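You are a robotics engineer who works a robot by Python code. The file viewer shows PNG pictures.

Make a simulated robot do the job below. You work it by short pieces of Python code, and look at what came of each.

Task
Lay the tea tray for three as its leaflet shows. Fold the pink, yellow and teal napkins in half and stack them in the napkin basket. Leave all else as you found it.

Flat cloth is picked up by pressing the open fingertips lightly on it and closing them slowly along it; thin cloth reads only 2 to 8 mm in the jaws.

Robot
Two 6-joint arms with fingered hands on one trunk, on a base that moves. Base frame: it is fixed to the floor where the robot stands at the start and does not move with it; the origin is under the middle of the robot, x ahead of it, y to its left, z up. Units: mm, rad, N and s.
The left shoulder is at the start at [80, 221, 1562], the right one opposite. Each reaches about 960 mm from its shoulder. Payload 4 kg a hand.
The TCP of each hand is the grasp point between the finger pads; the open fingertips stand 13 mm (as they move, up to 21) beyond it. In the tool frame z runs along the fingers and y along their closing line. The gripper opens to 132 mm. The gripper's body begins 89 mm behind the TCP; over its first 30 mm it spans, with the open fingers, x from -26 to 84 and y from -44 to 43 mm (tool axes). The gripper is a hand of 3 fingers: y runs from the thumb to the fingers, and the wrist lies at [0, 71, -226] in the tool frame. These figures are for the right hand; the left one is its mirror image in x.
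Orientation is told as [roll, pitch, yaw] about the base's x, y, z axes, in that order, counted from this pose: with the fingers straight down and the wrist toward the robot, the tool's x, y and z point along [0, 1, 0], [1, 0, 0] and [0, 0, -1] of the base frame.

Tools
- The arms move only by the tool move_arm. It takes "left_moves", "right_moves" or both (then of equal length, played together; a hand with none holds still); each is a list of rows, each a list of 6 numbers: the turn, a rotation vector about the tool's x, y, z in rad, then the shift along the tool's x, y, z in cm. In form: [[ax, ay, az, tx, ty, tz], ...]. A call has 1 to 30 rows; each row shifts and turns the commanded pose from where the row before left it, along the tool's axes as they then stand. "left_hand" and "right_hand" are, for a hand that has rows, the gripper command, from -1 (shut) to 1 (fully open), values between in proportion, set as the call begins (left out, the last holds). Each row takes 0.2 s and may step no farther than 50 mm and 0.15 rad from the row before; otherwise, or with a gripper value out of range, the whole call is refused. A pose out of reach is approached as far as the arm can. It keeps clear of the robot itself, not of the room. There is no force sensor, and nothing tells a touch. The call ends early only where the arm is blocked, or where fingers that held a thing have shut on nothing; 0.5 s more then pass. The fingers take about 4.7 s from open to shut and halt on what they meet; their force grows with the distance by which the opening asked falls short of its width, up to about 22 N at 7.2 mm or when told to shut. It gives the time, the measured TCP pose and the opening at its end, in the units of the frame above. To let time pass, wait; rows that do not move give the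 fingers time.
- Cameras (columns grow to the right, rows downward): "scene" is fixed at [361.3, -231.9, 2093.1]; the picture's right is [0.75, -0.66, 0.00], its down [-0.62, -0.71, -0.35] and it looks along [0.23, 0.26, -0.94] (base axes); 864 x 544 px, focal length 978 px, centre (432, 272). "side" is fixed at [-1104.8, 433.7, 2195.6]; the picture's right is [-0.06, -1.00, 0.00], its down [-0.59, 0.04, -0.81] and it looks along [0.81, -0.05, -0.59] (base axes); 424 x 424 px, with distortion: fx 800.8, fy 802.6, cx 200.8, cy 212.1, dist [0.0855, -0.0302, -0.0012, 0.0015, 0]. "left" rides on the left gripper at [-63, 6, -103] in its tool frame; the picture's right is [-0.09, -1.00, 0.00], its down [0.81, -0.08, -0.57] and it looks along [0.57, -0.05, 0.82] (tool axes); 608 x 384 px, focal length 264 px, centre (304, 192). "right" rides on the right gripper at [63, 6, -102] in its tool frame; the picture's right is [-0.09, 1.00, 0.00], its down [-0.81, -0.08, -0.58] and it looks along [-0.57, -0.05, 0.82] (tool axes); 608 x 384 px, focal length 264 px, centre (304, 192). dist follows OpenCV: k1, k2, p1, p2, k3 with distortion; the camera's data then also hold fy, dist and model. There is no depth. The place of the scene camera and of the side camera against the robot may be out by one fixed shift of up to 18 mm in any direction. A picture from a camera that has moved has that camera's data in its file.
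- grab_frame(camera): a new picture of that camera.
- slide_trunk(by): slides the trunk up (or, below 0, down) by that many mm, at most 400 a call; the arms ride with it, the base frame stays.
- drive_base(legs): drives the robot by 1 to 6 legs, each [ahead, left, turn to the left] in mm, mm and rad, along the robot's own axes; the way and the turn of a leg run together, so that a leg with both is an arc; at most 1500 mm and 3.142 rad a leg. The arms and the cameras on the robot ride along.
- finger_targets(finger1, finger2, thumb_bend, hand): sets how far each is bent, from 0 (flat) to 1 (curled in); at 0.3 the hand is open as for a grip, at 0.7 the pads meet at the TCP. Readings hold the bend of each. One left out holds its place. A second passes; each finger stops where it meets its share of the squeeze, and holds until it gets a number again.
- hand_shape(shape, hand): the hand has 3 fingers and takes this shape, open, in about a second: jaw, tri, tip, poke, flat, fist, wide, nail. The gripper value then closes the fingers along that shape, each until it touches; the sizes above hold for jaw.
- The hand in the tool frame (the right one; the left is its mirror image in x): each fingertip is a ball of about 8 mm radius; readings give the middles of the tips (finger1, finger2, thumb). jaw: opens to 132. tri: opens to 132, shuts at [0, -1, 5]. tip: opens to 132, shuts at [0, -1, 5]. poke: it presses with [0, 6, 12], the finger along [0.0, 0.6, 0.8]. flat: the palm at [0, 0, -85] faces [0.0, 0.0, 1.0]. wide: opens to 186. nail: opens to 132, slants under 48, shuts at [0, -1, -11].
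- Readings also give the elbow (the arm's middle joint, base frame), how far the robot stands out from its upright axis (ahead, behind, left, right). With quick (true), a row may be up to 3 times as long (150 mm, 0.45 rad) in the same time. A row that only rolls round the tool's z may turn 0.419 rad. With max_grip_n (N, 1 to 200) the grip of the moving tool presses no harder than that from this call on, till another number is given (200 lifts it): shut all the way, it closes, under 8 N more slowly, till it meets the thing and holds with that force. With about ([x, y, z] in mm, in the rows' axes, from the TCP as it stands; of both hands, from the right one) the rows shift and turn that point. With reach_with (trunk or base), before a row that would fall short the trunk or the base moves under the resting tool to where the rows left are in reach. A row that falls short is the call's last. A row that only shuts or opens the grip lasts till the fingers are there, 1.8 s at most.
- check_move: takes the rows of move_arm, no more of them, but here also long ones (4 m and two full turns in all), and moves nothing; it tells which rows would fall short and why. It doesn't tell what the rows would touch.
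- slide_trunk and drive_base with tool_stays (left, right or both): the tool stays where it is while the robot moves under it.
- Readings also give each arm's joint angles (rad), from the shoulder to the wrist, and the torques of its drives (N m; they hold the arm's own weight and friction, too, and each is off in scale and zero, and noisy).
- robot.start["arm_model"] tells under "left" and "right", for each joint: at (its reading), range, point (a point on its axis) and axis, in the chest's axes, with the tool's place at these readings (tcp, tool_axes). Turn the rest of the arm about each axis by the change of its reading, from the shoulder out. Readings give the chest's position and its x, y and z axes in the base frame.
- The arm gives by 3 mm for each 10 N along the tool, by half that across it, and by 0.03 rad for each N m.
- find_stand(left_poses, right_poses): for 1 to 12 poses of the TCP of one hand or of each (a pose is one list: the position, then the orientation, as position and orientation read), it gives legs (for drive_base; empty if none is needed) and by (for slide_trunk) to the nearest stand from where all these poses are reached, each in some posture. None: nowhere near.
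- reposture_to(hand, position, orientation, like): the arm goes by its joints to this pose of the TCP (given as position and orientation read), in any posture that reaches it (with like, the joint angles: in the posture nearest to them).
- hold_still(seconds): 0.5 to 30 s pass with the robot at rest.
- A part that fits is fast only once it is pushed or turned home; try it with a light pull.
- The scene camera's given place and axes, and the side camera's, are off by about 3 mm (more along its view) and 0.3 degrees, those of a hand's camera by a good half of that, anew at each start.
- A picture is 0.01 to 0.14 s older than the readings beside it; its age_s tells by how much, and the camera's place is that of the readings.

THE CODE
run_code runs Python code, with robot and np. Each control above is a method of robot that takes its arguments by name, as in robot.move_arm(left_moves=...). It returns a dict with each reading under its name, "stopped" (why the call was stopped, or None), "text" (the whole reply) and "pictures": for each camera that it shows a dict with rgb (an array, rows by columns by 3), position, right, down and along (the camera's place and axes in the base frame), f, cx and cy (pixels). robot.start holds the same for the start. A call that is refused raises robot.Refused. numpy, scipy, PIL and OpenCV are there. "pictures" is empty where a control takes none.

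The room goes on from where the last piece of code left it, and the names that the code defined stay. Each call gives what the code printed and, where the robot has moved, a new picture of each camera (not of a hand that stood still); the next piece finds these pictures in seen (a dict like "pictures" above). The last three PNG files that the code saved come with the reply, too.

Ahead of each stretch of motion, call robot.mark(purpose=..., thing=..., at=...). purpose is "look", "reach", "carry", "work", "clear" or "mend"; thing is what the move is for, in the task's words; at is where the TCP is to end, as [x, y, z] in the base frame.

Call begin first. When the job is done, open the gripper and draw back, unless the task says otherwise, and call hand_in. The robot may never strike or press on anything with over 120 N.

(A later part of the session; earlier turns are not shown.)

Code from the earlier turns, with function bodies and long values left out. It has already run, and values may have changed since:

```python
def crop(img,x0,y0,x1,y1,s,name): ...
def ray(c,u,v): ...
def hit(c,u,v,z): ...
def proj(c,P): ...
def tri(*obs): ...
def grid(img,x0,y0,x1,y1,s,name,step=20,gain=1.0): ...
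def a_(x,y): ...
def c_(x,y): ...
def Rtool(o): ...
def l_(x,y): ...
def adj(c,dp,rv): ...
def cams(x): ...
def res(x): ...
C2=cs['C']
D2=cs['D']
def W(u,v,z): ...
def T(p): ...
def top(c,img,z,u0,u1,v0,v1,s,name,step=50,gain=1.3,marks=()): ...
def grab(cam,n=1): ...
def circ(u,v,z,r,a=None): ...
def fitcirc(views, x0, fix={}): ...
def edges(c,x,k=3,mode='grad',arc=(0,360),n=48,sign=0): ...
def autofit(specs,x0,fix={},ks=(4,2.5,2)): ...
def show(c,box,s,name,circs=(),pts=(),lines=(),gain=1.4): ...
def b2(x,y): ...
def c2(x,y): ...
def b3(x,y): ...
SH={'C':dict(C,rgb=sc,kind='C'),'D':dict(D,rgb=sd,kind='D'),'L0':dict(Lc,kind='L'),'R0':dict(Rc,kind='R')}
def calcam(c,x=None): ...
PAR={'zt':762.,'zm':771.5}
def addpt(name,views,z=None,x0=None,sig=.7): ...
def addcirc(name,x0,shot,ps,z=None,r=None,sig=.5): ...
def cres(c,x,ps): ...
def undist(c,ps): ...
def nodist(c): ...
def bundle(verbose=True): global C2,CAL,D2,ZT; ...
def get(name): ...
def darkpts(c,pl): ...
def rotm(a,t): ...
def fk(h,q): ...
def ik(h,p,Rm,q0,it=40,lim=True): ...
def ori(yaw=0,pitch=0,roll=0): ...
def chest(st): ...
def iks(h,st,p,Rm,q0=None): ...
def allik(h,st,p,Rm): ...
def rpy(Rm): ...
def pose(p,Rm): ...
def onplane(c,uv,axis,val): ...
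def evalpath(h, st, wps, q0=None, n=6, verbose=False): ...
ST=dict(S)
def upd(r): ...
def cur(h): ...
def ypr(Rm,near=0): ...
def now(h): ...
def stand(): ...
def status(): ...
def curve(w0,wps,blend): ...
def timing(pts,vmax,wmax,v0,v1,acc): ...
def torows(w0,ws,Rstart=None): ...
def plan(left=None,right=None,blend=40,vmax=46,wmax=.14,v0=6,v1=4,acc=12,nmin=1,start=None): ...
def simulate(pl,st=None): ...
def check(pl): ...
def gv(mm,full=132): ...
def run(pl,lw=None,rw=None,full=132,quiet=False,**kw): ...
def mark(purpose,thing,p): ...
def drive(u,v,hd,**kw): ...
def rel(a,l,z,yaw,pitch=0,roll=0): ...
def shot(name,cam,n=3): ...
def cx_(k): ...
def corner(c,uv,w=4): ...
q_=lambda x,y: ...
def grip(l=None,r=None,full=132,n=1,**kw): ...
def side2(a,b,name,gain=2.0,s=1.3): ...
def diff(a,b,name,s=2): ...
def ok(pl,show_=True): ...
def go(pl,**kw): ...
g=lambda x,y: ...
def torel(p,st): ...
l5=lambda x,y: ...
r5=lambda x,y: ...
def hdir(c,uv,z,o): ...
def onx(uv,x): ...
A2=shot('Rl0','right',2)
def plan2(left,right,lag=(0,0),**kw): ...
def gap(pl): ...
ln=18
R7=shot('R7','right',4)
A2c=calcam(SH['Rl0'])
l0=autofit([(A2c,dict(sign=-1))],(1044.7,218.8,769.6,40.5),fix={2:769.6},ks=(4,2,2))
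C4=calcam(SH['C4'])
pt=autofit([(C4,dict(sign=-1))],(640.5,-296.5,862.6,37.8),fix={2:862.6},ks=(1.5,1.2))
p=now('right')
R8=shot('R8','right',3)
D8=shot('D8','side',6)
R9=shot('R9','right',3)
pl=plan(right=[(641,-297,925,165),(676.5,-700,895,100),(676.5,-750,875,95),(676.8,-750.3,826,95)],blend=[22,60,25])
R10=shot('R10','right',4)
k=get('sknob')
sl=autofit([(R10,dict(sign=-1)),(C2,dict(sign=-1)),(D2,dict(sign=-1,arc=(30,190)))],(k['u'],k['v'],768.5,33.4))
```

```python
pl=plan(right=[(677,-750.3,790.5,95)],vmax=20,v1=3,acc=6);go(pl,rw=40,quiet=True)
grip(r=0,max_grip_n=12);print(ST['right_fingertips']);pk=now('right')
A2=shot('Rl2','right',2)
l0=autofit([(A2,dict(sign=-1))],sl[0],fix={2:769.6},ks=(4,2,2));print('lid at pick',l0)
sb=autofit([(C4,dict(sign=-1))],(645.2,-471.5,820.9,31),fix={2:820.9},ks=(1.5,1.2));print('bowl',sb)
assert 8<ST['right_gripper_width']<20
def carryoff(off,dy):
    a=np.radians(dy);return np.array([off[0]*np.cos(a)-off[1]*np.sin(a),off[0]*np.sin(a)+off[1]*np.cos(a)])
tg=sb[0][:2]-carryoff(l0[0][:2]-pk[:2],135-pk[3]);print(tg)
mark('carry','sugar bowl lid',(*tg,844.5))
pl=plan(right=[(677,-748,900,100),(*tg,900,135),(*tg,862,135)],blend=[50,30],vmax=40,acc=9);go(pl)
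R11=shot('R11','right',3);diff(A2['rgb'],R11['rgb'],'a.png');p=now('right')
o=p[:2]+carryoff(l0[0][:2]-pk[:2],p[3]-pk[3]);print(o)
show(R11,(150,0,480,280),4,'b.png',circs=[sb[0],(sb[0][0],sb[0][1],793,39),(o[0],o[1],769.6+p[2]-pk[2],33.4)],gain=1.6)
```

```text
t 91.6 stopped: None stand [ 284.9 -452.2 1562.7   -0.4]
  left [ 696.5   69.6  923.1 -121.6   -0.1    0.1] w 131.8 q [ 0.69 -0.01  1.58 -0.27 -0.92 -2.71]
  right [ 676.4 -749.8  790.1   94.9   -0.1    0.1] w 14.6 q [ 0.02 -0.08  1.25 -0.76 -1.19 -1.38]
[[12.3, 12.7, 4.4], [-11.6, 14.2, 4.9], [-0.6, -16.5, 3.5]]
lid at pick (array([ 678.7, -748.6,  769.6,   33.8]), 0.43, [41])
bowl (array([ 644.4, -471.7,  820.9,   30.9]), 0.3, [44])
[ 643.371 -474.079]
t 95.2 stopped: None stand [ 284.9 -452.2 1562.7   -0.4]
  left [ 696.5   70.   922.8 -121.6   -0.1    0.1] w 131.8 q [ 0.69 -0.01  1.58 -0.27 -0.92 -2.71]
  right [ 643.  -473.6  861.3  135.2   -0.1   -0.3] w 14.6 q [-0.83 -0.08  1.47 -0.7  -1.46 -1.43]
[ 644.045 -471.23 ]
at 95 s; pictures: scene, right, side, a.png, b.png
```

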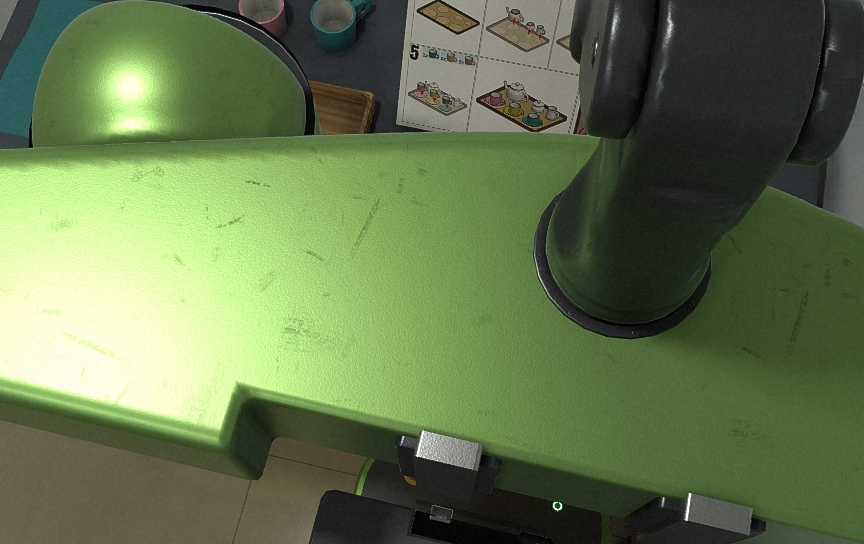

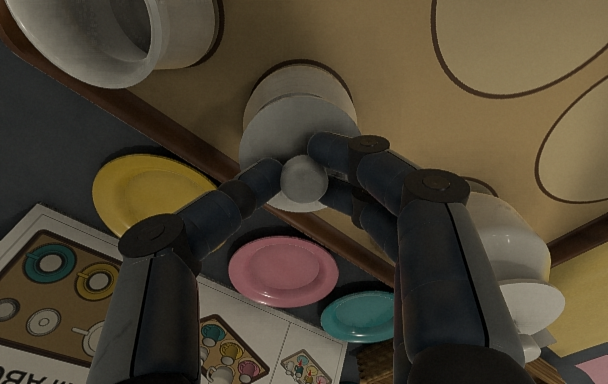

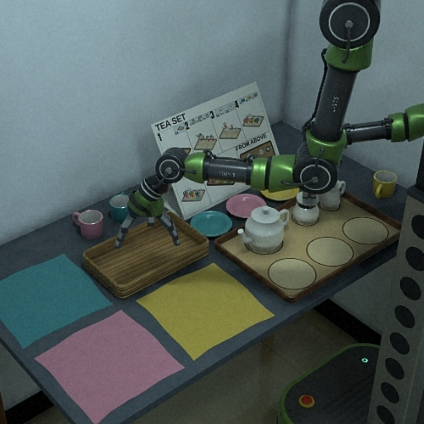

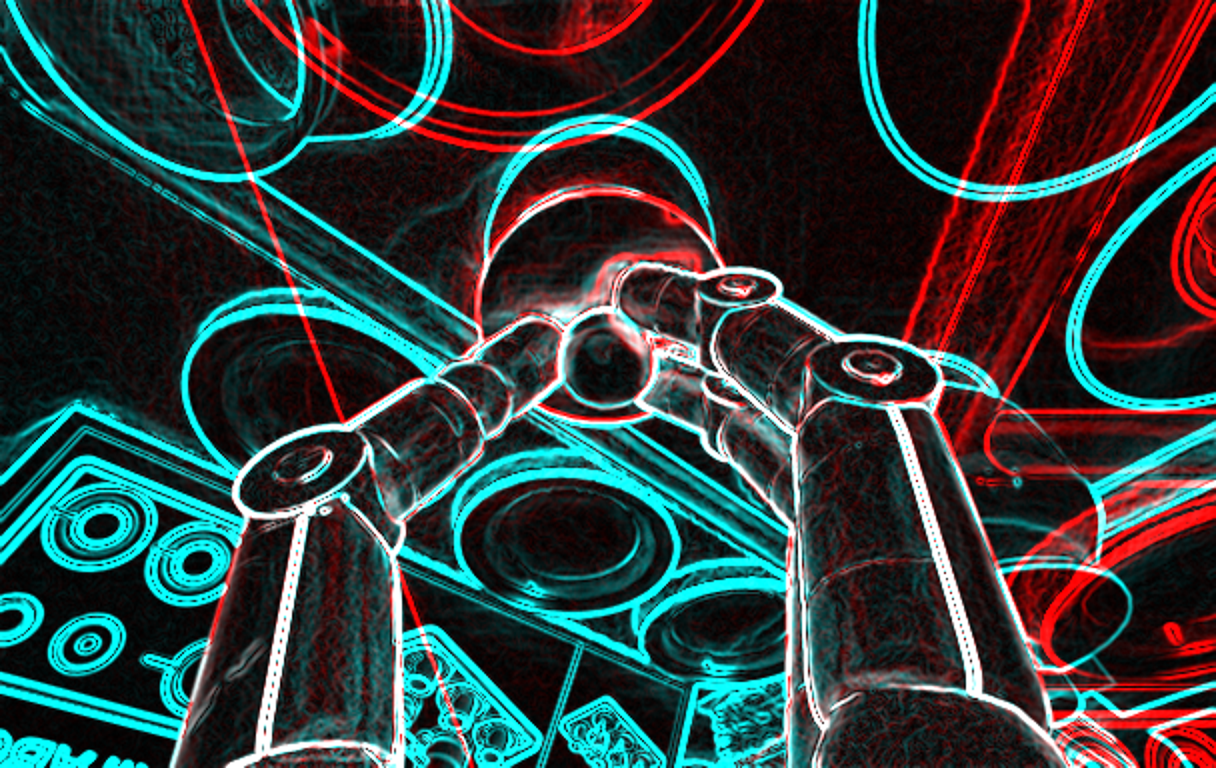

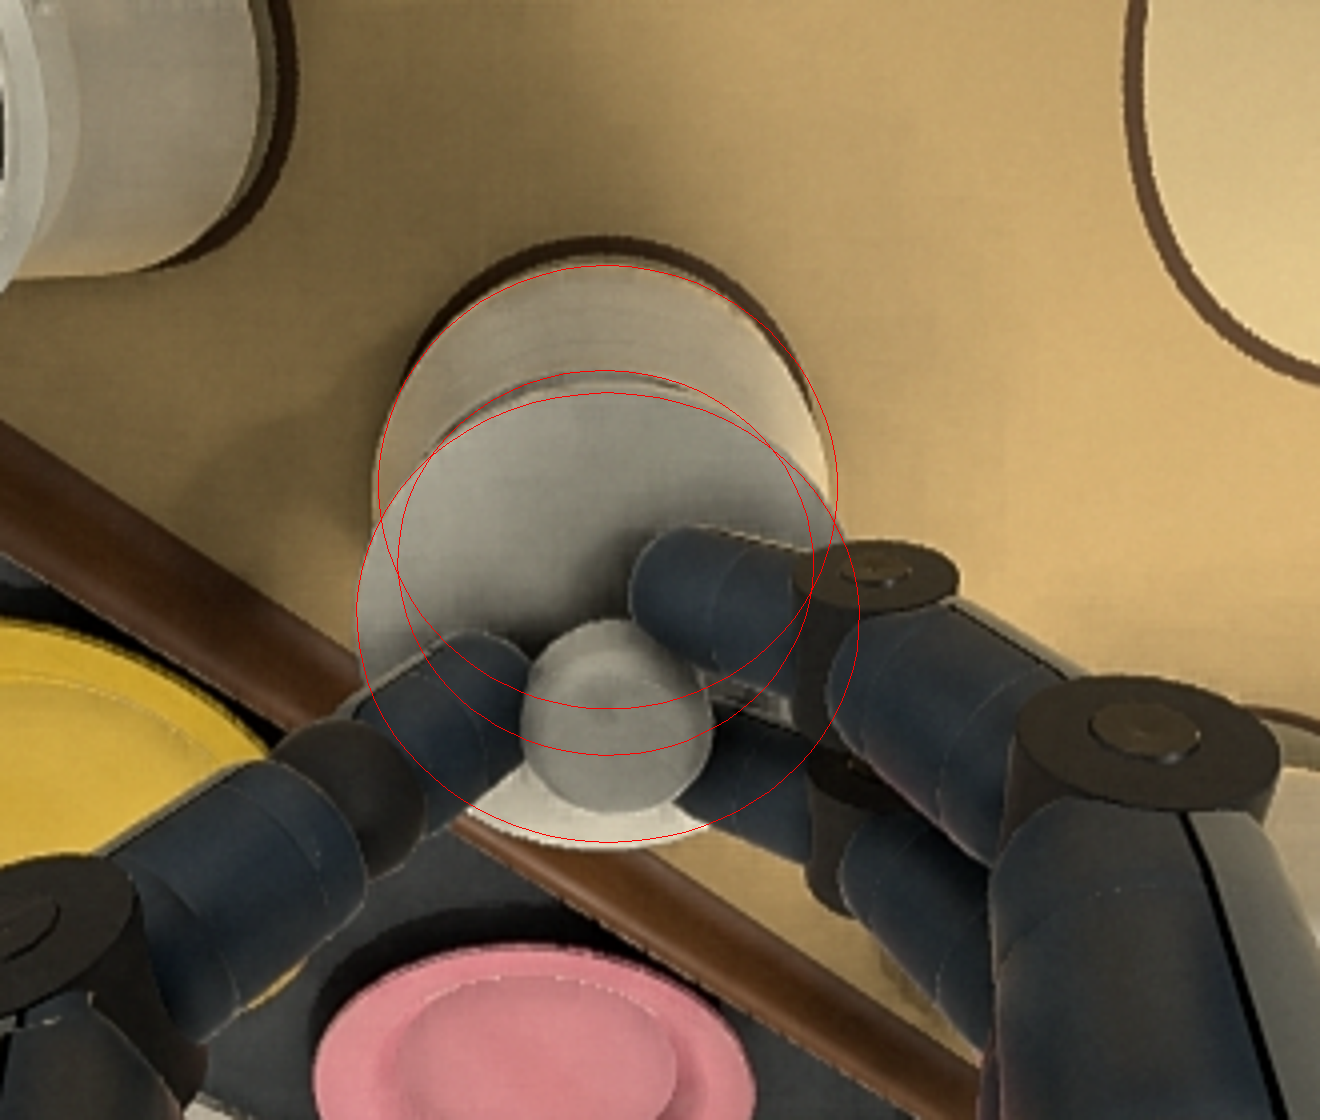

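```python
pl=plan(right=[(643.9,-474.6,843.6,135)],v0=6,v1=2,acc=3);go(pl)
R12=shot('R12','right',2)
mark('clear','sugar bowl lid',(644,-474,880))
grip(r=40)
R13=shot('R13','right',2);diff(R12['rgb'],R13['rgb'],'a.png')
y=get('sauY');mark('reach','yellow saucer',(y['u'],y['v'],775))
pl=plan(right=[(644,-474.6,885,135),(y['u'],y['v'],880,127),(y['u'],y['v'],815,127)],blend=[20,45],vmax=36,acc=9);simulate(pl);go(pl,rw=132)
R14=shot('R14','right',4)
s_=autofit([(R14,{})],(y['u'],y['v'],PAR['zs'],61.7),fix={2:PAR['zs']});print(s_,y)
show(R14,(0,0,608,384),2.2,'b.png',circs=[s_[0]],gain=1.6)
```

```text
t 96.3 stopped: None stand [ 284.9 -452.2 1562.7   -0.4]
  left [ 696.5   69.9  922.9 -121.6   -0.1    0.1] w 131.8 q [ 0.69 -0.01  1.58 -0.27 -0.92 -2.71]
  right [ 644.4 -474.6  843.6  135.2    0.2    0.2] w 14.6 q [-0.83 -0.07  1.41 -0.71 -1.41 -1.39]
t 97.5 stopped: None stand [ 284.9 -452.2 1562.7   -0.4]
  left [ 696.5   69.9  922.8 -121.6   -0.1    0.1] w 131.8 q [ 0.69 -0.01  1.58 -0.27 -0.92 -2.71]
  right [ 644.3 -474.2  843.2  135.2    0.2    0.2] w 40.5 q [-0.83 -0.07  1.4  -0.71 -1.41 -1.39]
right 10 rows; margins [0.57, 0.53, 0.52, 0.55, 0.59, 0.63, 0.7, 0.77, 0.68, 0.63] max dq 0.16 q end [-0.52  0.31  0.83 -0.77 -1.16 -1.38]
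t 100.0 stopped: None stand [ 284.9 -452.2 1562.7   -0.4]
  left [ 696.6   70.   922.7 -121.6   -0.1    0.1] w 131.8 q [ 0.69 -0.01  1.58 -0.27 -0.92 -2.72]
  right [ 795.2 -512.6  814.6  126.9   -0.2   -0.4] w 131.8 q [-0.51  0.3   0.85 -0.77 -1.17 -1.39]
(array([ 796.1, -511.6,  776.4,   61.9]), 0.18, [48]) {'u': 795.6, 'v': -511.2}
at 100 s; pictures: scene, right, side, a.png, b.png
```

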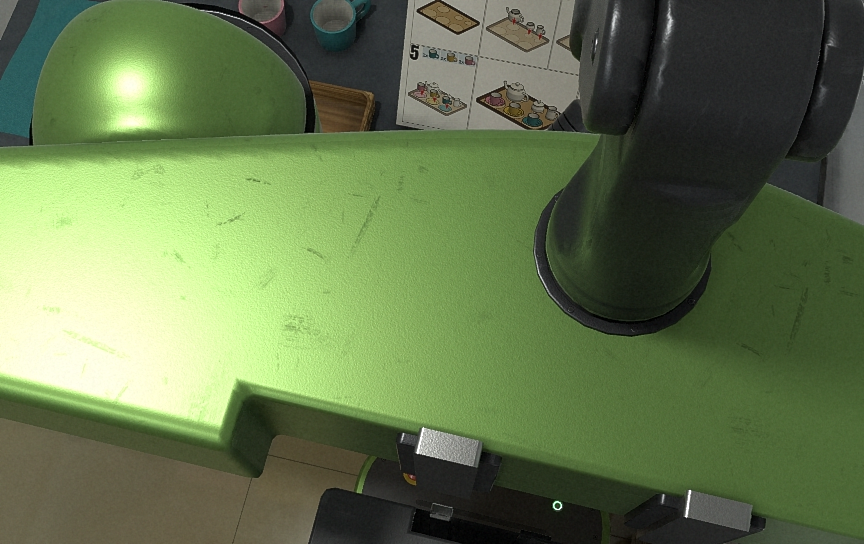

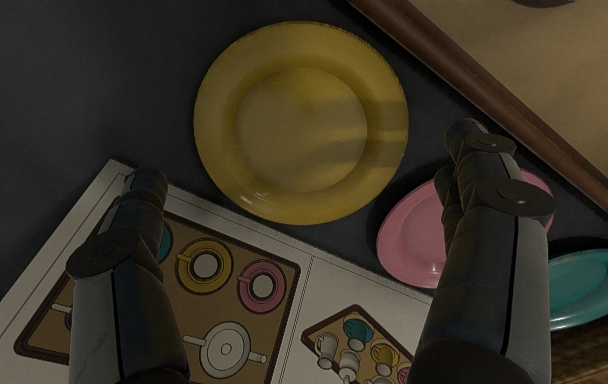

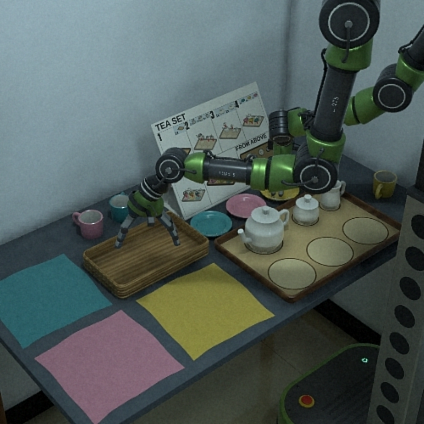

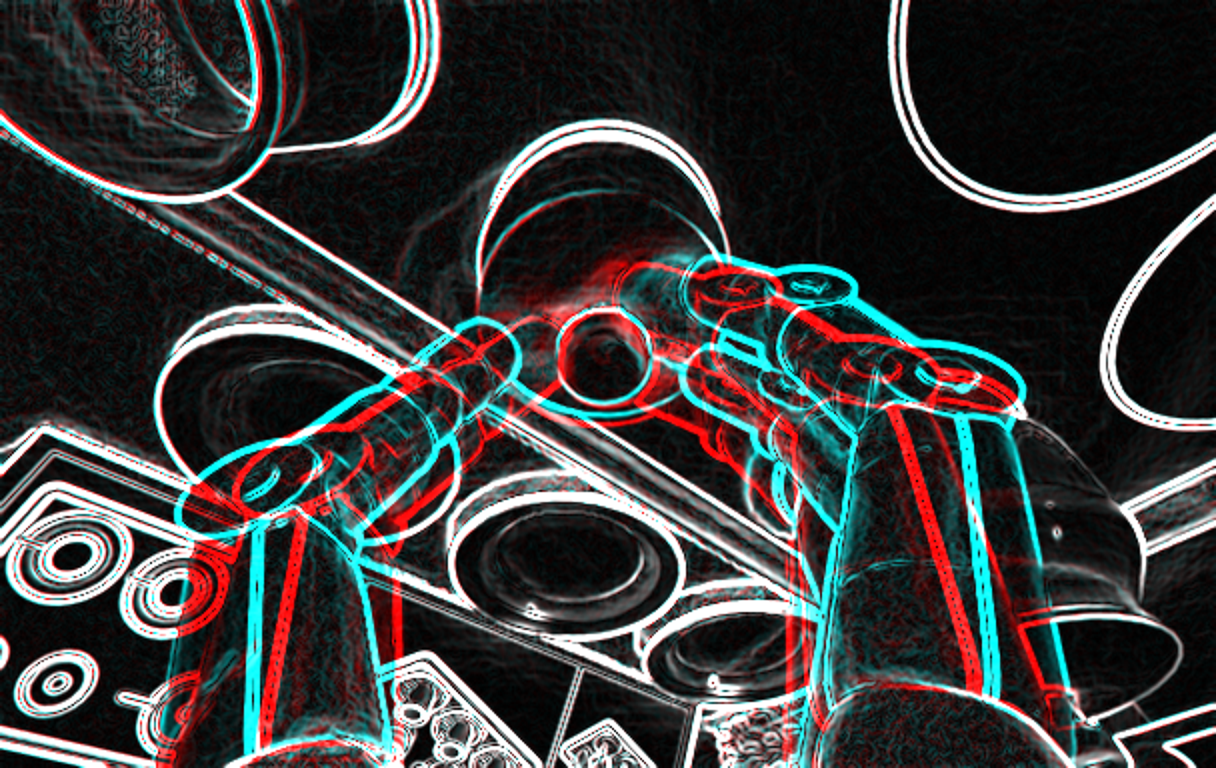

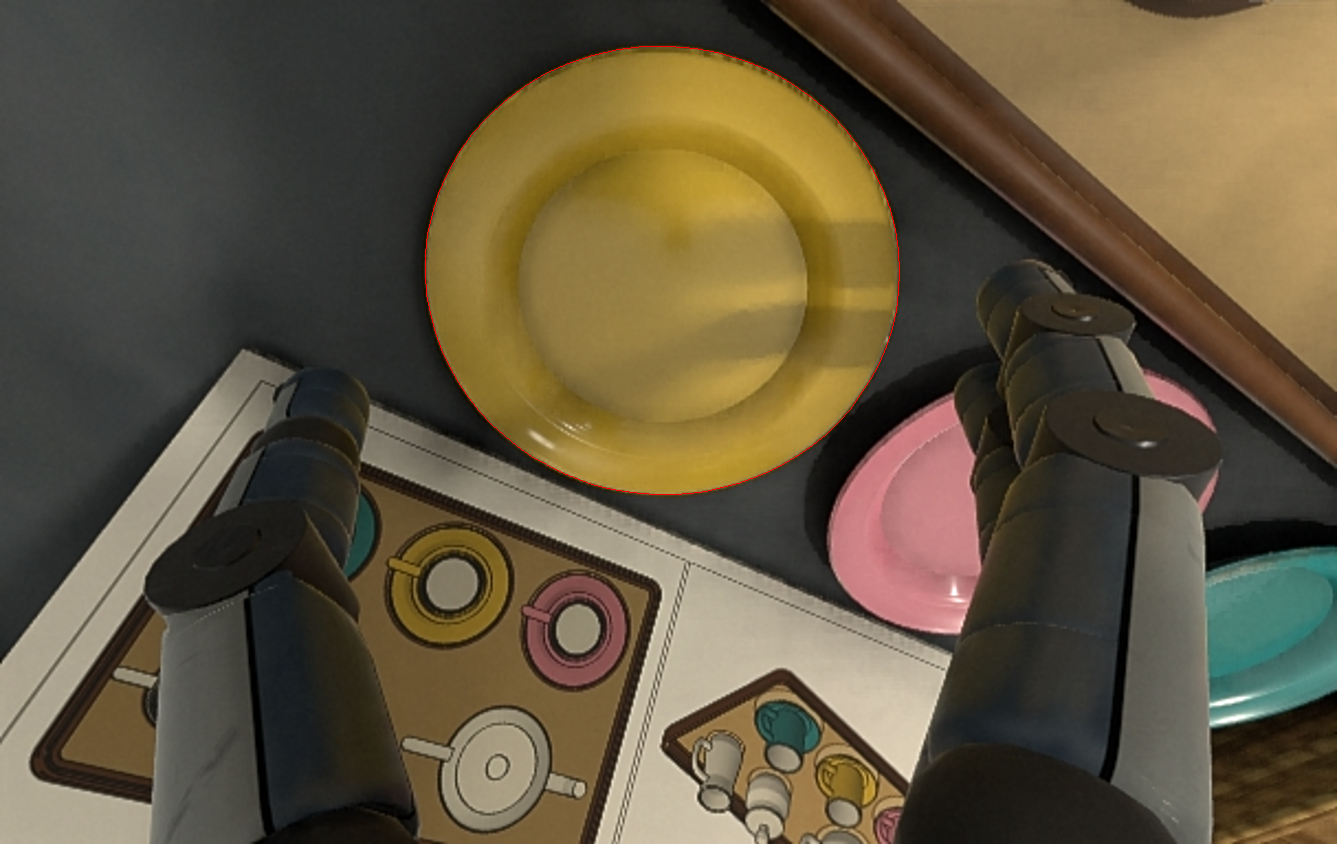

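```python
pl=plan(right=[(796.1,-511.6,795,123.5),(796.1,-511.6,775.3,123.5)],vmax=18,v1=3,acc=6,blend=8);go(pl)
grip(r=0,max_grip_n=16);print(ST['right_fingertips']);pk=now('right')
A2=shot('Ry0','right',2)
l0=autofit([(A2,{})],s_[0],fix={3:61.9});print('saucer at pick',l0)
```

```text
t 101.5 stopped: None stand [ 284.9 -452.2 1562.7   -0.4]
  left [ 696.5   70.   922.8 -121.6   -0.1    0.1] w 131.8 q [ 0.69 -0.01  1.58 -0.27 -0.92 -2.72]
  right [ 796.  -511.5  774.8  123.4    0.1    0.1] w 131.8 q [-0.51  0.48  0.4  -0.86 -1.01 -1.12]
t 103.8 stopped: None stand [ 284.9 -452.2 1562.6   -0.4]
  left [ 696.6   70.   922.8 -121.6   -0.1    0.1] w 131.8 q [ 0.69 -0.01  1.58 -0.27 -0.92 -2.72]
  right [ 795.7 -511.   775.3  123.5    0.1    0.1] w 118.5 q [-0.52  0.48  0.42 -0.85 -1.02 -1.13]
[[11.6, 67.0, 5.2], [-11.5, 66.8, 5.8], [-0.9, -66.8, 5.0]]
saucer at pick (array([ 794.7, -510.3,  777.5,   61.9]), 0.4, [48])
at 104 s; pictures: scene, right, side
```

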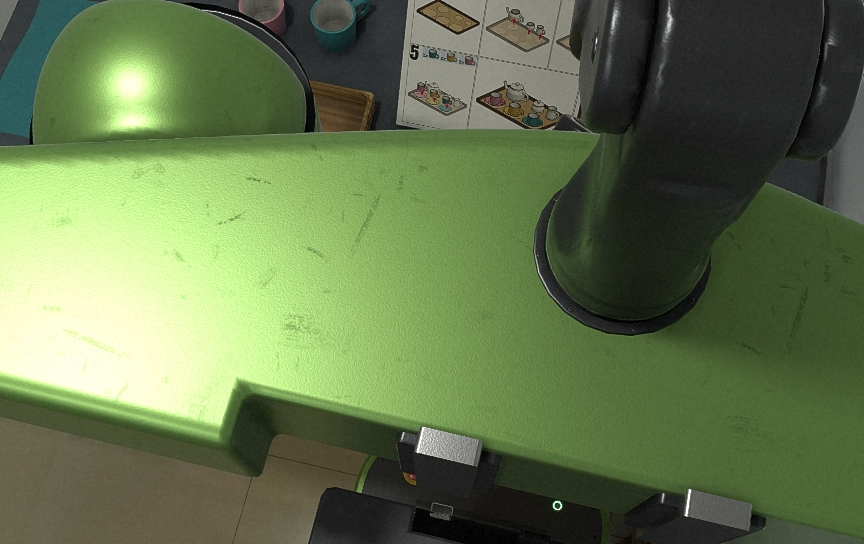

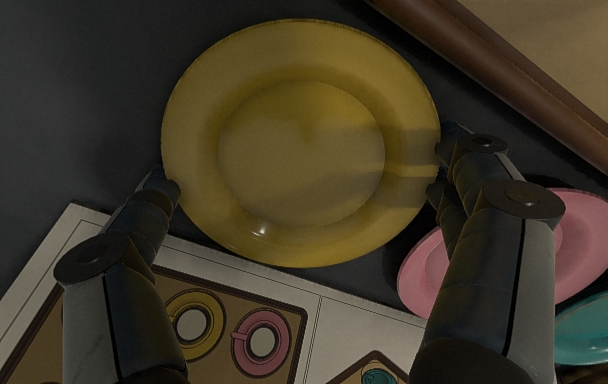

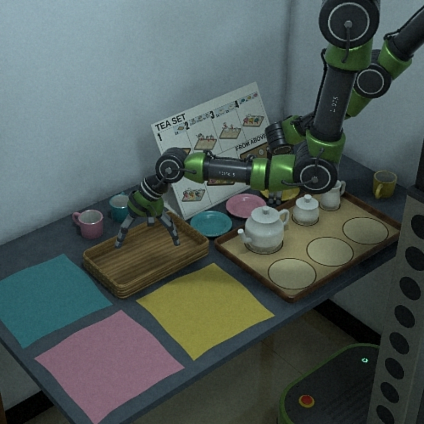

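```python
m2=get('m_2');print(m2)
mark('carry','yellow saucer',(m2['u'],m2['v'],783))
pl=plan(right=[(795,-511,810,123.5)],v0=5,v1=12,acc=6);go(pl,quiet=True)
B2=shot('Ry1','right',2);p=now('right')
l1=autofit([(B2,{})],(l0[0][0],l0[0][1],l0[0][2]+p[2]-pk[2],61.9),fix={3:61.9});print(l1,l1[0][:3]-p[:3],l0[0][:3]-pk[:3]);diff(A2['rgb'],B2['rgb'],'a.png');status()
```

```text
{'u': 490.3, 'v': -411.6}
(array([ 793.9, -511.3,  812.8,   61.9]), 0.49, [48]) [-1.046  0.75   2.1  ] [-1.01   0.698  2.2  ]
t 104.9 stopped: None stand [ 284.9 -452.2 1562.7   -0.4]
  left [ 696.7   70.1  922.7 -121.6   -0.1    0.1] w 131.8 q [ 0.69 -0.01  1.58 -0.27 -0.92 -2.72]
  right [ 794.9 -512.1  810.7  123.5    0.1    0.1] w 118.5 q [-0.51  0.32  0.81 -0.76 -1.18 -1.32]
at 105 s; pictures: scene, right, side, a.png
```

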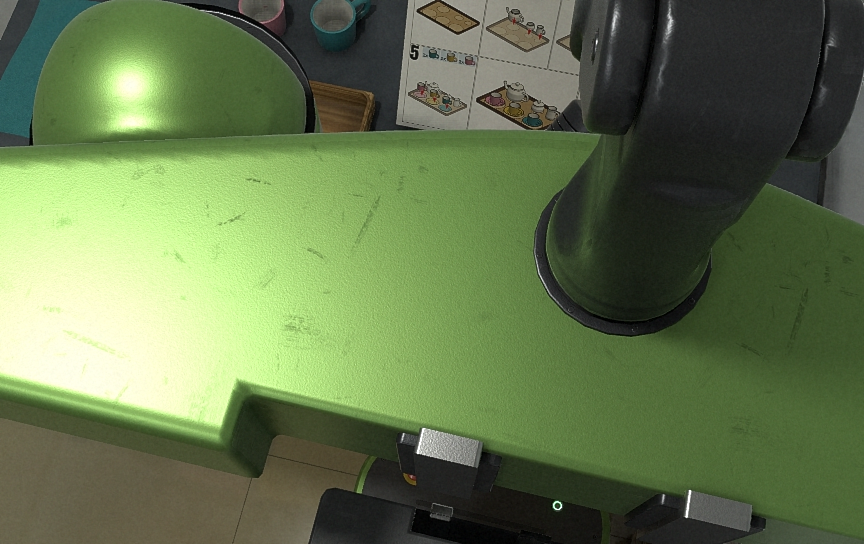

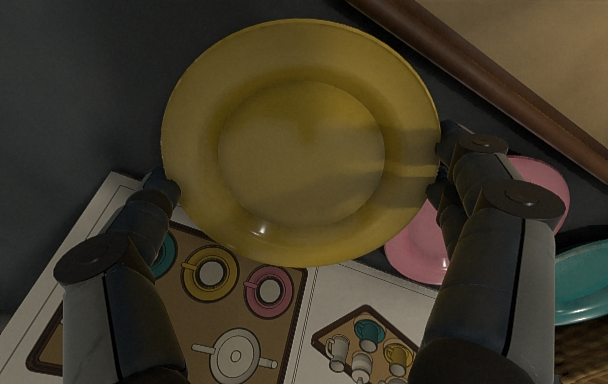

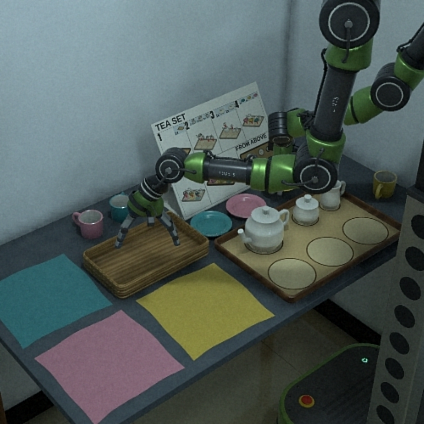

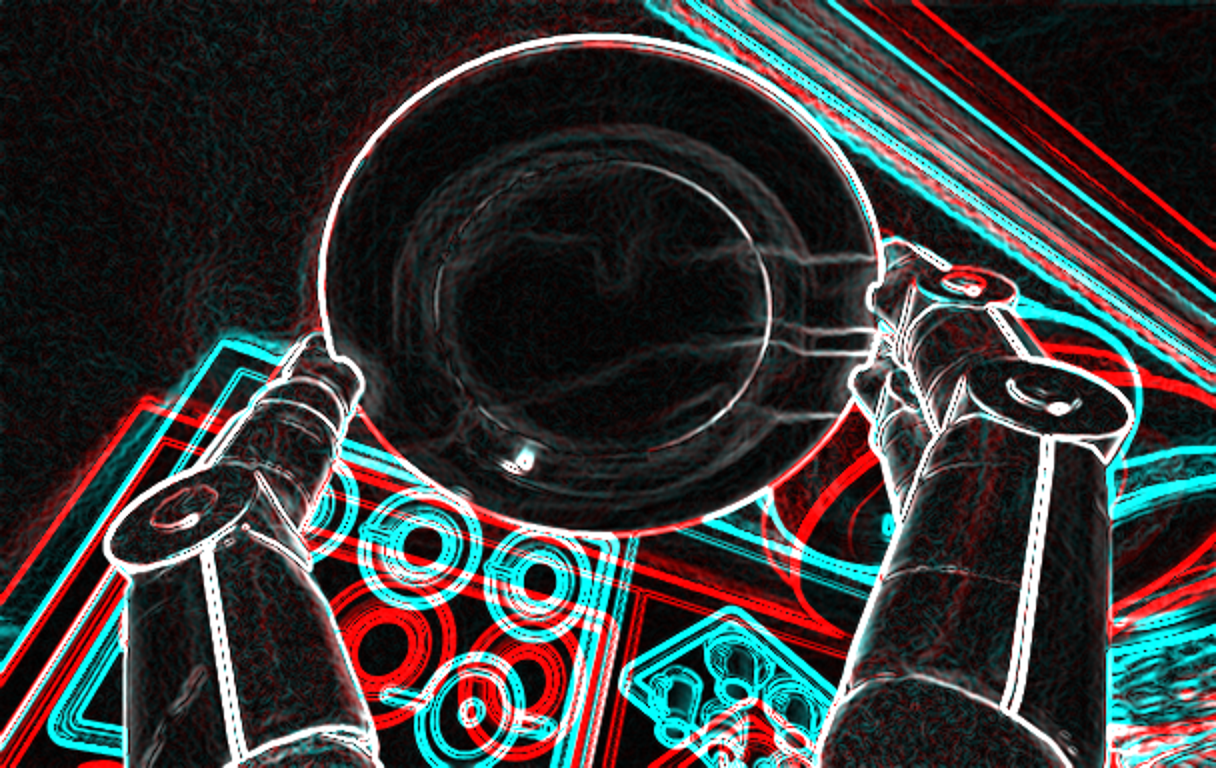

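```python
tg=np.array([m2['u'],m2['v']])-(l1[0][:2]-p[:2])
pl=plan(right=[(790,-508,888,123.5),(tg[0],-430,888,125),(*tg,830,125),(*tg,800,125),(*tg,782.2,125)],blend=[45,35,15,5],vmax=40,acc=7,v0=12,v1=2);simulate(pl);go(pl)
B2=shot('Ry2','right',2);p=now('right')
l2=autofit([(B2,{})],(m2['u'],m2['v'],784.4,61.9),fix={3:61.9});print(l2,l2[0][:3]-p[:3])
assert abs(l2[0][2]-784.6)<2
mark('clear','yellow saucer',(*tg,860))
grip(r=132)
B3=shot('Ry3','right',2);diff(B2['rgb'],B3['rgb'],'a.png')
```

```text
right 16 rows; margins [0.68, 0.71, 0.62, 0.54, 0.48, 0.42, 0.36, 0.3, 0.23, 0.16, 0.15, 0.21, 0.28, 0.34, 0.37, 0.39] max dq 0.15 q end [-1.32 -0.    1.13 -0.51 -1.62 -0.77]
t 108.7 stopped: None stand [ 284.9 -452.2 1562.7   -0.4]
  left [ 696.7   70.1  922.6 -121.6   -0.1    0.1] w 131.8 q [ 0.69 -0.01  1.58 -0.27 -0.92 -2.71]
  right [ 491.5 -411.2  784.2  124.9   -0.6    0.1] w 118.5 q [-1.3  -0.01  1.16 -0.51 -1.62 -0.78]
(array([ 490.3, -410.3,  786.2,   61.9]), 0.45, [46]) [-1.16   0.906  2.   ]
t 110.7 stopped: None stand [ 284.9 -452.2 1562.7   -0.4]
  left [ 696.7   70.1  922.7 -121.6   -0.1    0.1] w 131.8 q [ 0.69 -0.01  1.58 -0.27 -0.92 -2.71]
  right [ 491.6 -410.8  783.7  124.9   -0.6    0.1] w 132.0 q [-1.3  -0.01  1.15 -0.51 -1.62 -0.78]
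at 111 s; pictures: scene, right, side, a.png
```

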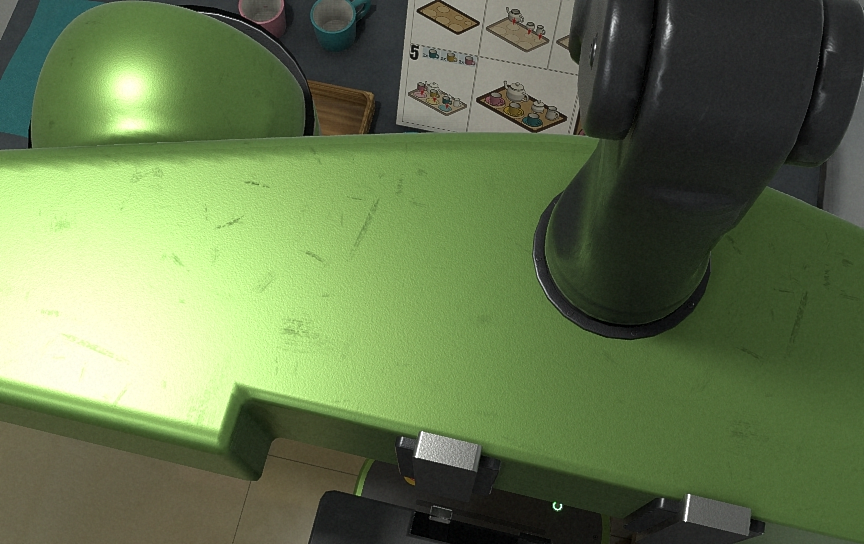

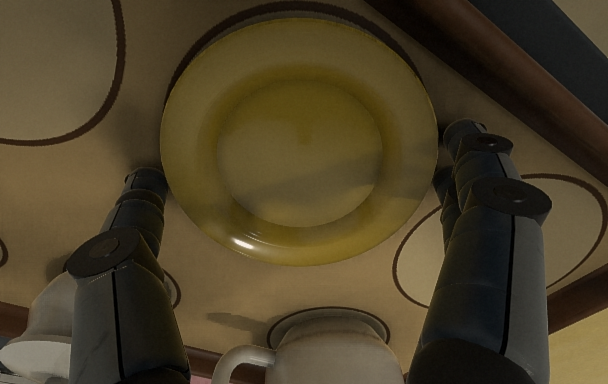

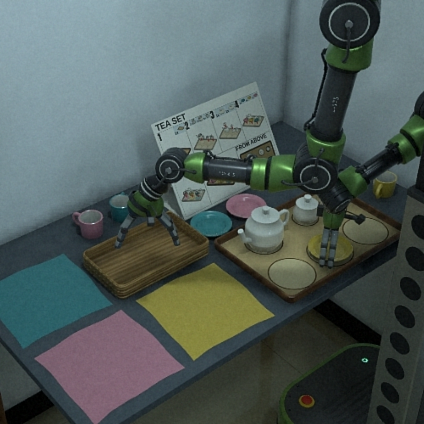

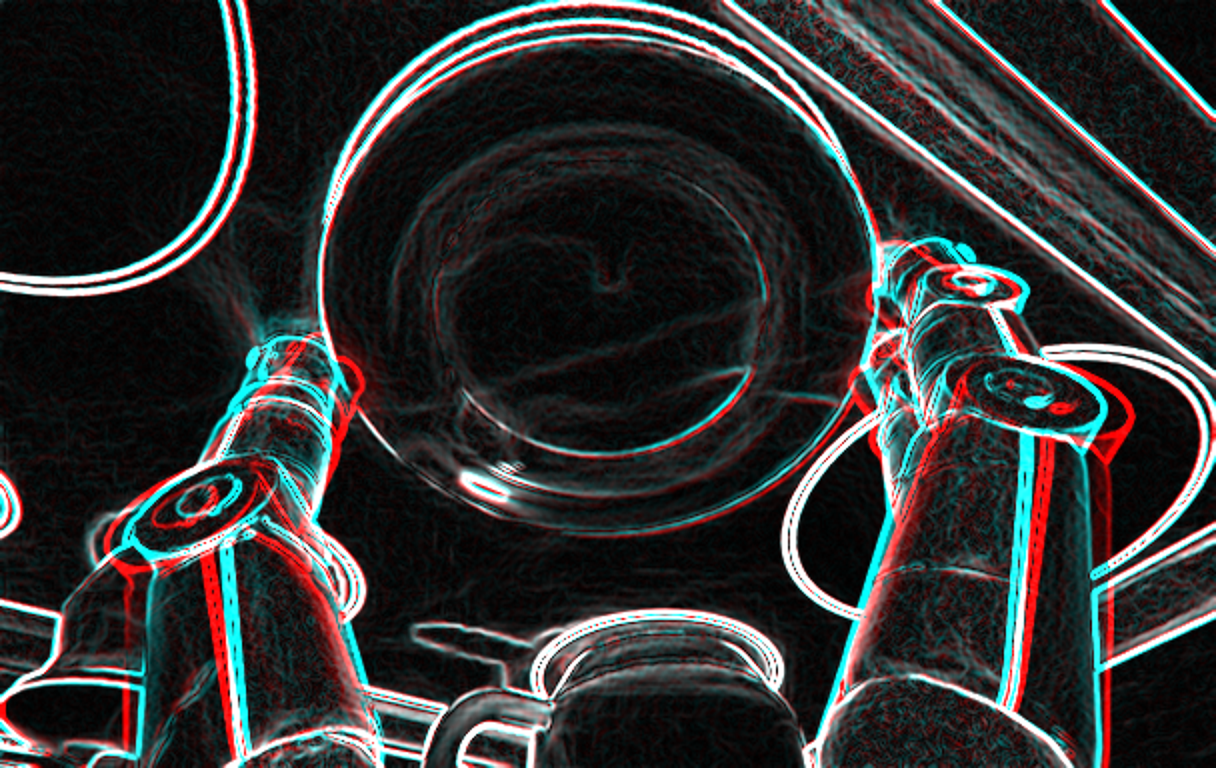

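```python
y=get('sauP');mark('reach','pink saucer',(y['u'],y['v'],775))
pl=plan2([(790,-250,915,-121),(y['u'],y['v'],870,-121),(y['u'],y['v'],812,-121)],[(491.6,-411,835,125),(540,-620,880,100),(630,-750,890,60)],lag=(3,0),blend={'left':[90,35],'right':[30,80]},acc=10,vmax=42)
simulate(pl);print(gap(pl));go(pl)
L14=shot('L14','left',4);R15=shot('R15','right',4)
s_=autofit([(L14,{})],(y['u'],y['v'],PAR['zs'],61.7),fix={2:PAR['zs']});print(s_,y)
show(L14,(0,0,608,384),2.2,'b.png',circs=[s_[0]],gain=1.6)
```

```text
left 19 rows; margins [0.28, 0.28, 0.28, 0.31, 0.37, 0.46, 0.58, 0.7, 0.82, 0.84, 0.78, 0.73, 0.68, 0.66, 0.64, 0.66, 0.73, 0.7, 0.64] max dq 0.14 q end [-0.47  0.29  0.84 -0.76 -1.2  -1.33]
right 19 rows; margins [0.36, 0.3, 0.23, 0.21, 0.2, 0.21, 0.24, 0.27, 0.29, 0.29, 0.28, 0.26, 0.24, 0.23, 0.22, 0.22, 0.22, 0.22, 0.22] max dq 0.19 q end [ 0.04 -0.2   1.66 -0.63 -1.79 -1.13]
[229, 216, 211, 231, 258, 287, 320, 351, 377, 391, 393, 385, 367, 339, 308, 282, 278, 282, 284]
t 115.8 stopped: None stand [ 284.9 -452.2 1562.7   -0.4]
  left [ 795.1 -370.6  814.2 -121.    -0.    -0.3] w 131.8 q [-0.47  0.28  0.88 -0.75 -1.21 -1.34]
  right [ 629.5 -750.6  890.3   60.2    0.3    0.2] w 132.0 q [ 0.06 -0.2   1.68 -0.63 -1.78 -1.14]
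(array([ 797.1, -370.4,  776.4,   61.7]), 0.36, [48]) {'u': 795.8, 'v': -371.1}
at 116 s; pictures: scene, right, left, side, b.png
```

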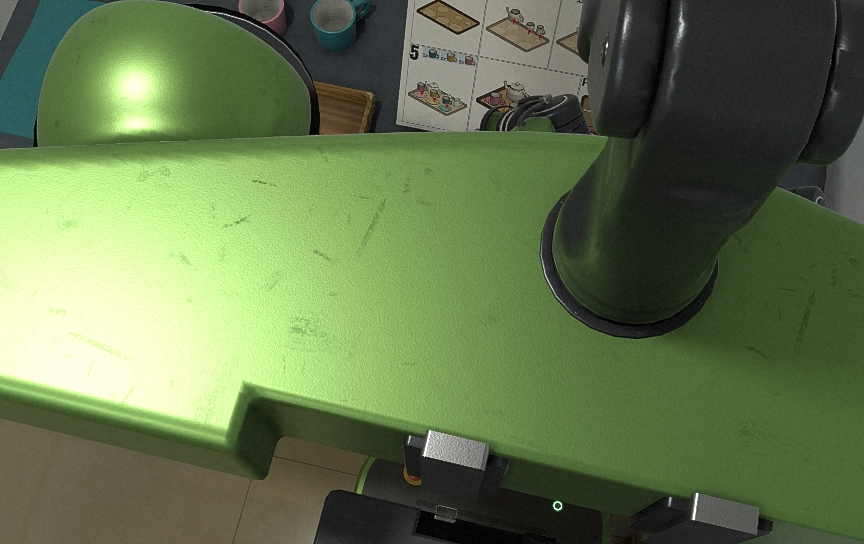

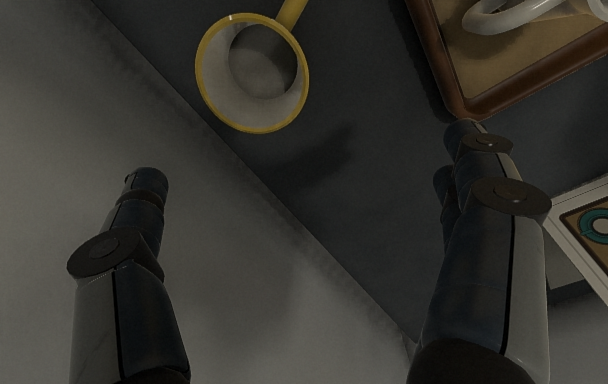

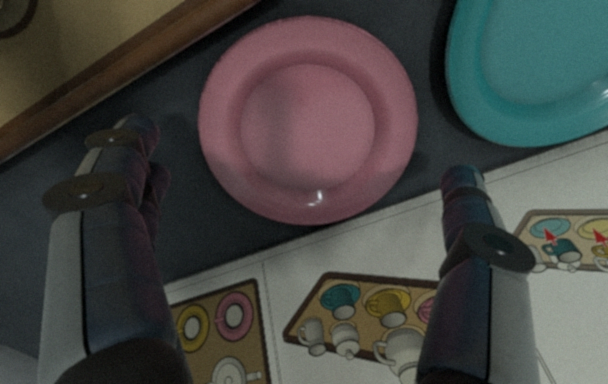

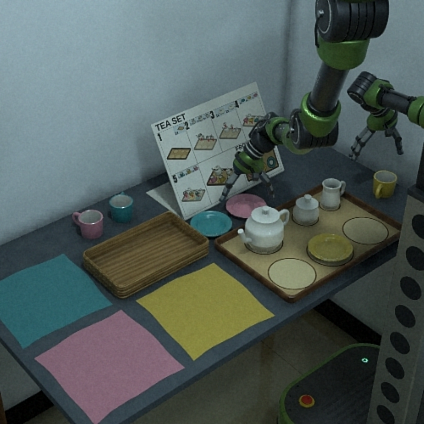

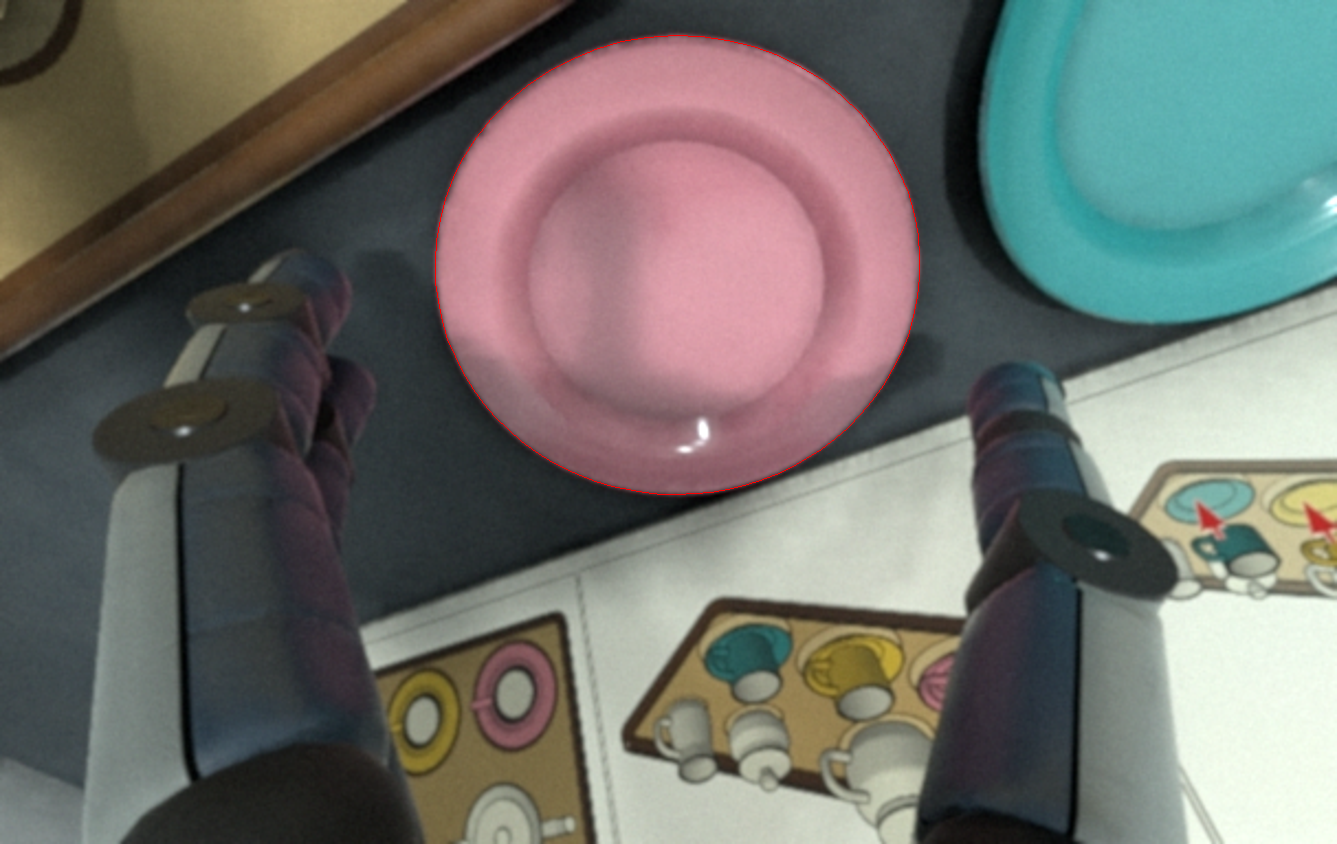

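```python
pl=plan(left=[(796.8,-370.6,795,-121),(796.8,-370.6,775.3,-121)],vmax=18,v1=3,acc=6,blend=8);go(pl,quiet=True)
grip(l=0,max_grip_n=16);print(ST['left_fingertips']);pk=now('left')
A2=shot('Lp0','left',3)
l0=autofit([(A2,{})],s_[0],fix={3:61.7});print('saucer at pick',l0)
m1=get('m_1');tg=np.array([m1['u'],m1['v']])-carryoff(l0[0][:2]-pk[:2],-127-pk[3]);print(tg)
pl=plan(left=[(796,-370,830,-121),(790,-365,925,-122),(tg[0],-275,925,-127),(*tg,850,-127),(*tg,800,-127),(*tg,782.0,-127)],blend=[10,55,35,15,5],vmax=40,acc=7,v0=4,v1=2);simulate(pl);print(ok(pl),gap(pl))
print(pl['left']['ws'][:,:3].round())
```

```text
t 118.5 stopped: None stand [ 284.9 -452.2 1562.7   -0.4]
  left [ 797.  -370.7  775.2 -121.    -0.1    0.3] w 119.3 q [-0.47  0.44  0.48 -0.84 -1.05 -1.16]
  right [ 629.5 -750.7  890.3   60.2    0.3    0.1] w 132.0 q [ 0.06 -0.2   1.68 -0.63 -1.78 -1.14]
[[-12.0, 65.5, 5.9], [12.7, 65.4, 5.3], [0.3, -68.0, 4.7]]
saucer at pick (array([ 796.9, -370. ,  776.6,   61.7]), 0.57, [45])
[ 490.367 -262.193]
left 20 rows; margins [0.36, 0.51, 0.67, 0.72, 0.63, 0.54, 0.49, 0.48, 0.47, 0.47, 0.47, 0.46, 0.45, 0.46, 0.51, 0.54, 0.58, 0.6, 0.62, 0.63] max dq 0.19 q end [-0.82 -0.52  1.54 -0.72 -1.26 -1.08]
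True [291, 290, 286, 281, 278, 279, 284, 292, 300, 309, 319, 328, 337, 349, 361, 372, 379, 385, 389, 391]
[[ 797. -371.  782.]
 [ 797. -370.  796.]
 [ 796. -370.  816.]
 [ 795. -369.  843.]
 [ 793. -368.  876.]
 [ 780. -363.  911.]
 [ 747. -352.  925.]
 [ 710. -341.  925.]
 [ 673. -330.  925.]
 [ 636. -319.  925.]
 [ 599. -308.  925.]
 [ 562. -296.  925.]
 [ 525. -285.  925.]
 [ 494. -273.  909.]
 [ 490. -266.  873.]
 [ 490. -262.  842.]
 [ 490. -262.  817.]
 [ 490. -262.  799.]
 [ 490. -262.  787.]
 [ 490. -262.  782.]]
at 119 s; pictures: scene, left, side
```

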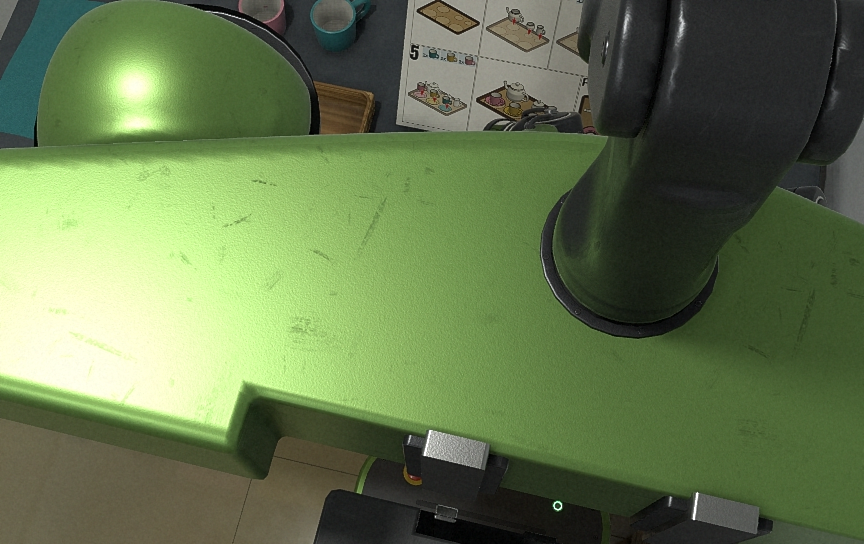

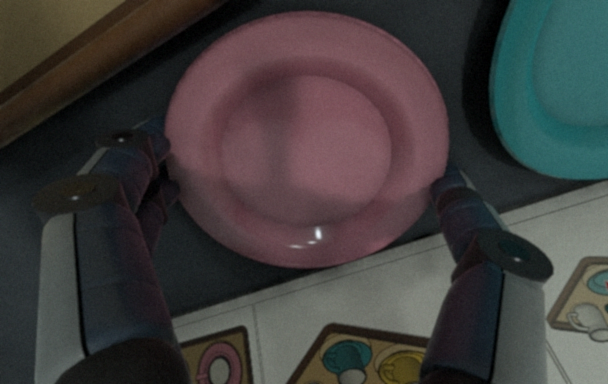

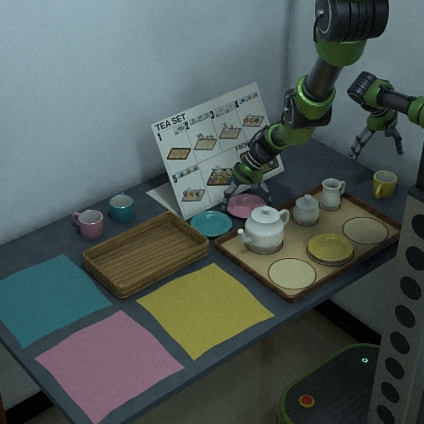

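```python
mark('carry','pink saucer',(*tg,782))
go(pl)
B2=shot('Lp1','left',3);p=now('left')
l2=autofit([(B2,{})],(m1['u'],m1['v'],784.4,61.7),fix={3:61.7});print(l2,l2[0][:3]-p[:3])
assert abs(l2[0][2]-784.4)<2.5
mark('clear','pink saucer',(*tg,860))
grip(l=132)
B3=shot('Lp2','left',2);show(B3,(0,0,608,384),1.6,'a.png',gain=1.6)
y=get('sauT');mark('reach','teal saucer',(y['u'],y['v'],775))
pl=plan(left=[(p[0],p[1],830,-127),(500,-255,920,-127),(y['u'],y['v'],920,-126),(y['u'],y['v'],812,-126)],blend=[10,50,55],vmax=44,acc=11);go(pl)
L15=shot('L15','left',4)
s_=autofit([(L15,{})],(y['u'],y['v'],PAR['zs'],61.7),fix={2:PAR['zs']});print(s_,y)
show(L15,(0,0,608,384),2.2,'b.png',circs=[s_[0]],gain=1.6)
```

```text
t 123.0 stopped: None stand [ 284.9 -452.2 1562.8   -0.5]
  left [ 490.2 -260.7  782.2 -127.2    0.3   -0. ] w 118.5 q [-0.83 -0.52  1.54 -0.73 -1.26 -1.07]
  right [ 629.  -750.3  890.5   60.1    0.3    0.2] w 132.0 q [ 0.06 -0.2   1.67 -0.63 -1.78 -1.14]
(array([ 490.1, -261.1,  784.4,   61.7]), 0.72, [39]) [-0.075 -0.392  2.2  ]
t 125.3 stopped: None stand [ 284.9 -452.2 1562.7   -0.4]
  left [ 490.3 -261.4  780.6 -127.2    0.2   -0.3] w 132.0 q [-0.82 -0.52  1.54 -0.73 -1.26 -1.07]
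  right [ 629.  -750.1  890.7   60.2    0.4    0.1] w 132.0 q [ 0.06 -0.2   1.67 -0.63 -1.78 -1.14]
t 129.5 stopped: None stand [ 284.9 -452.2 1562.7   -0.4]
  left [ 796.5 -231.   812.  -126.2    0.     0.3] w 132.0 q [-0.15  0.13  1.08 -0.76 -0.99 -1.69]
  right [ 629.5 -750.1  890.4   60.1    0.3    0.2] w 132.0 q [ 0.05 -0.2   1.68 -0.63 -1.78 -1.14]
(array([ 797.2, -230.5,  776.4,   61.6]), 0.48, [47]) {'u': 796.3, 'v': -231.5}
at 130 s; pictures: scene, left, side, a.png, b.png
```

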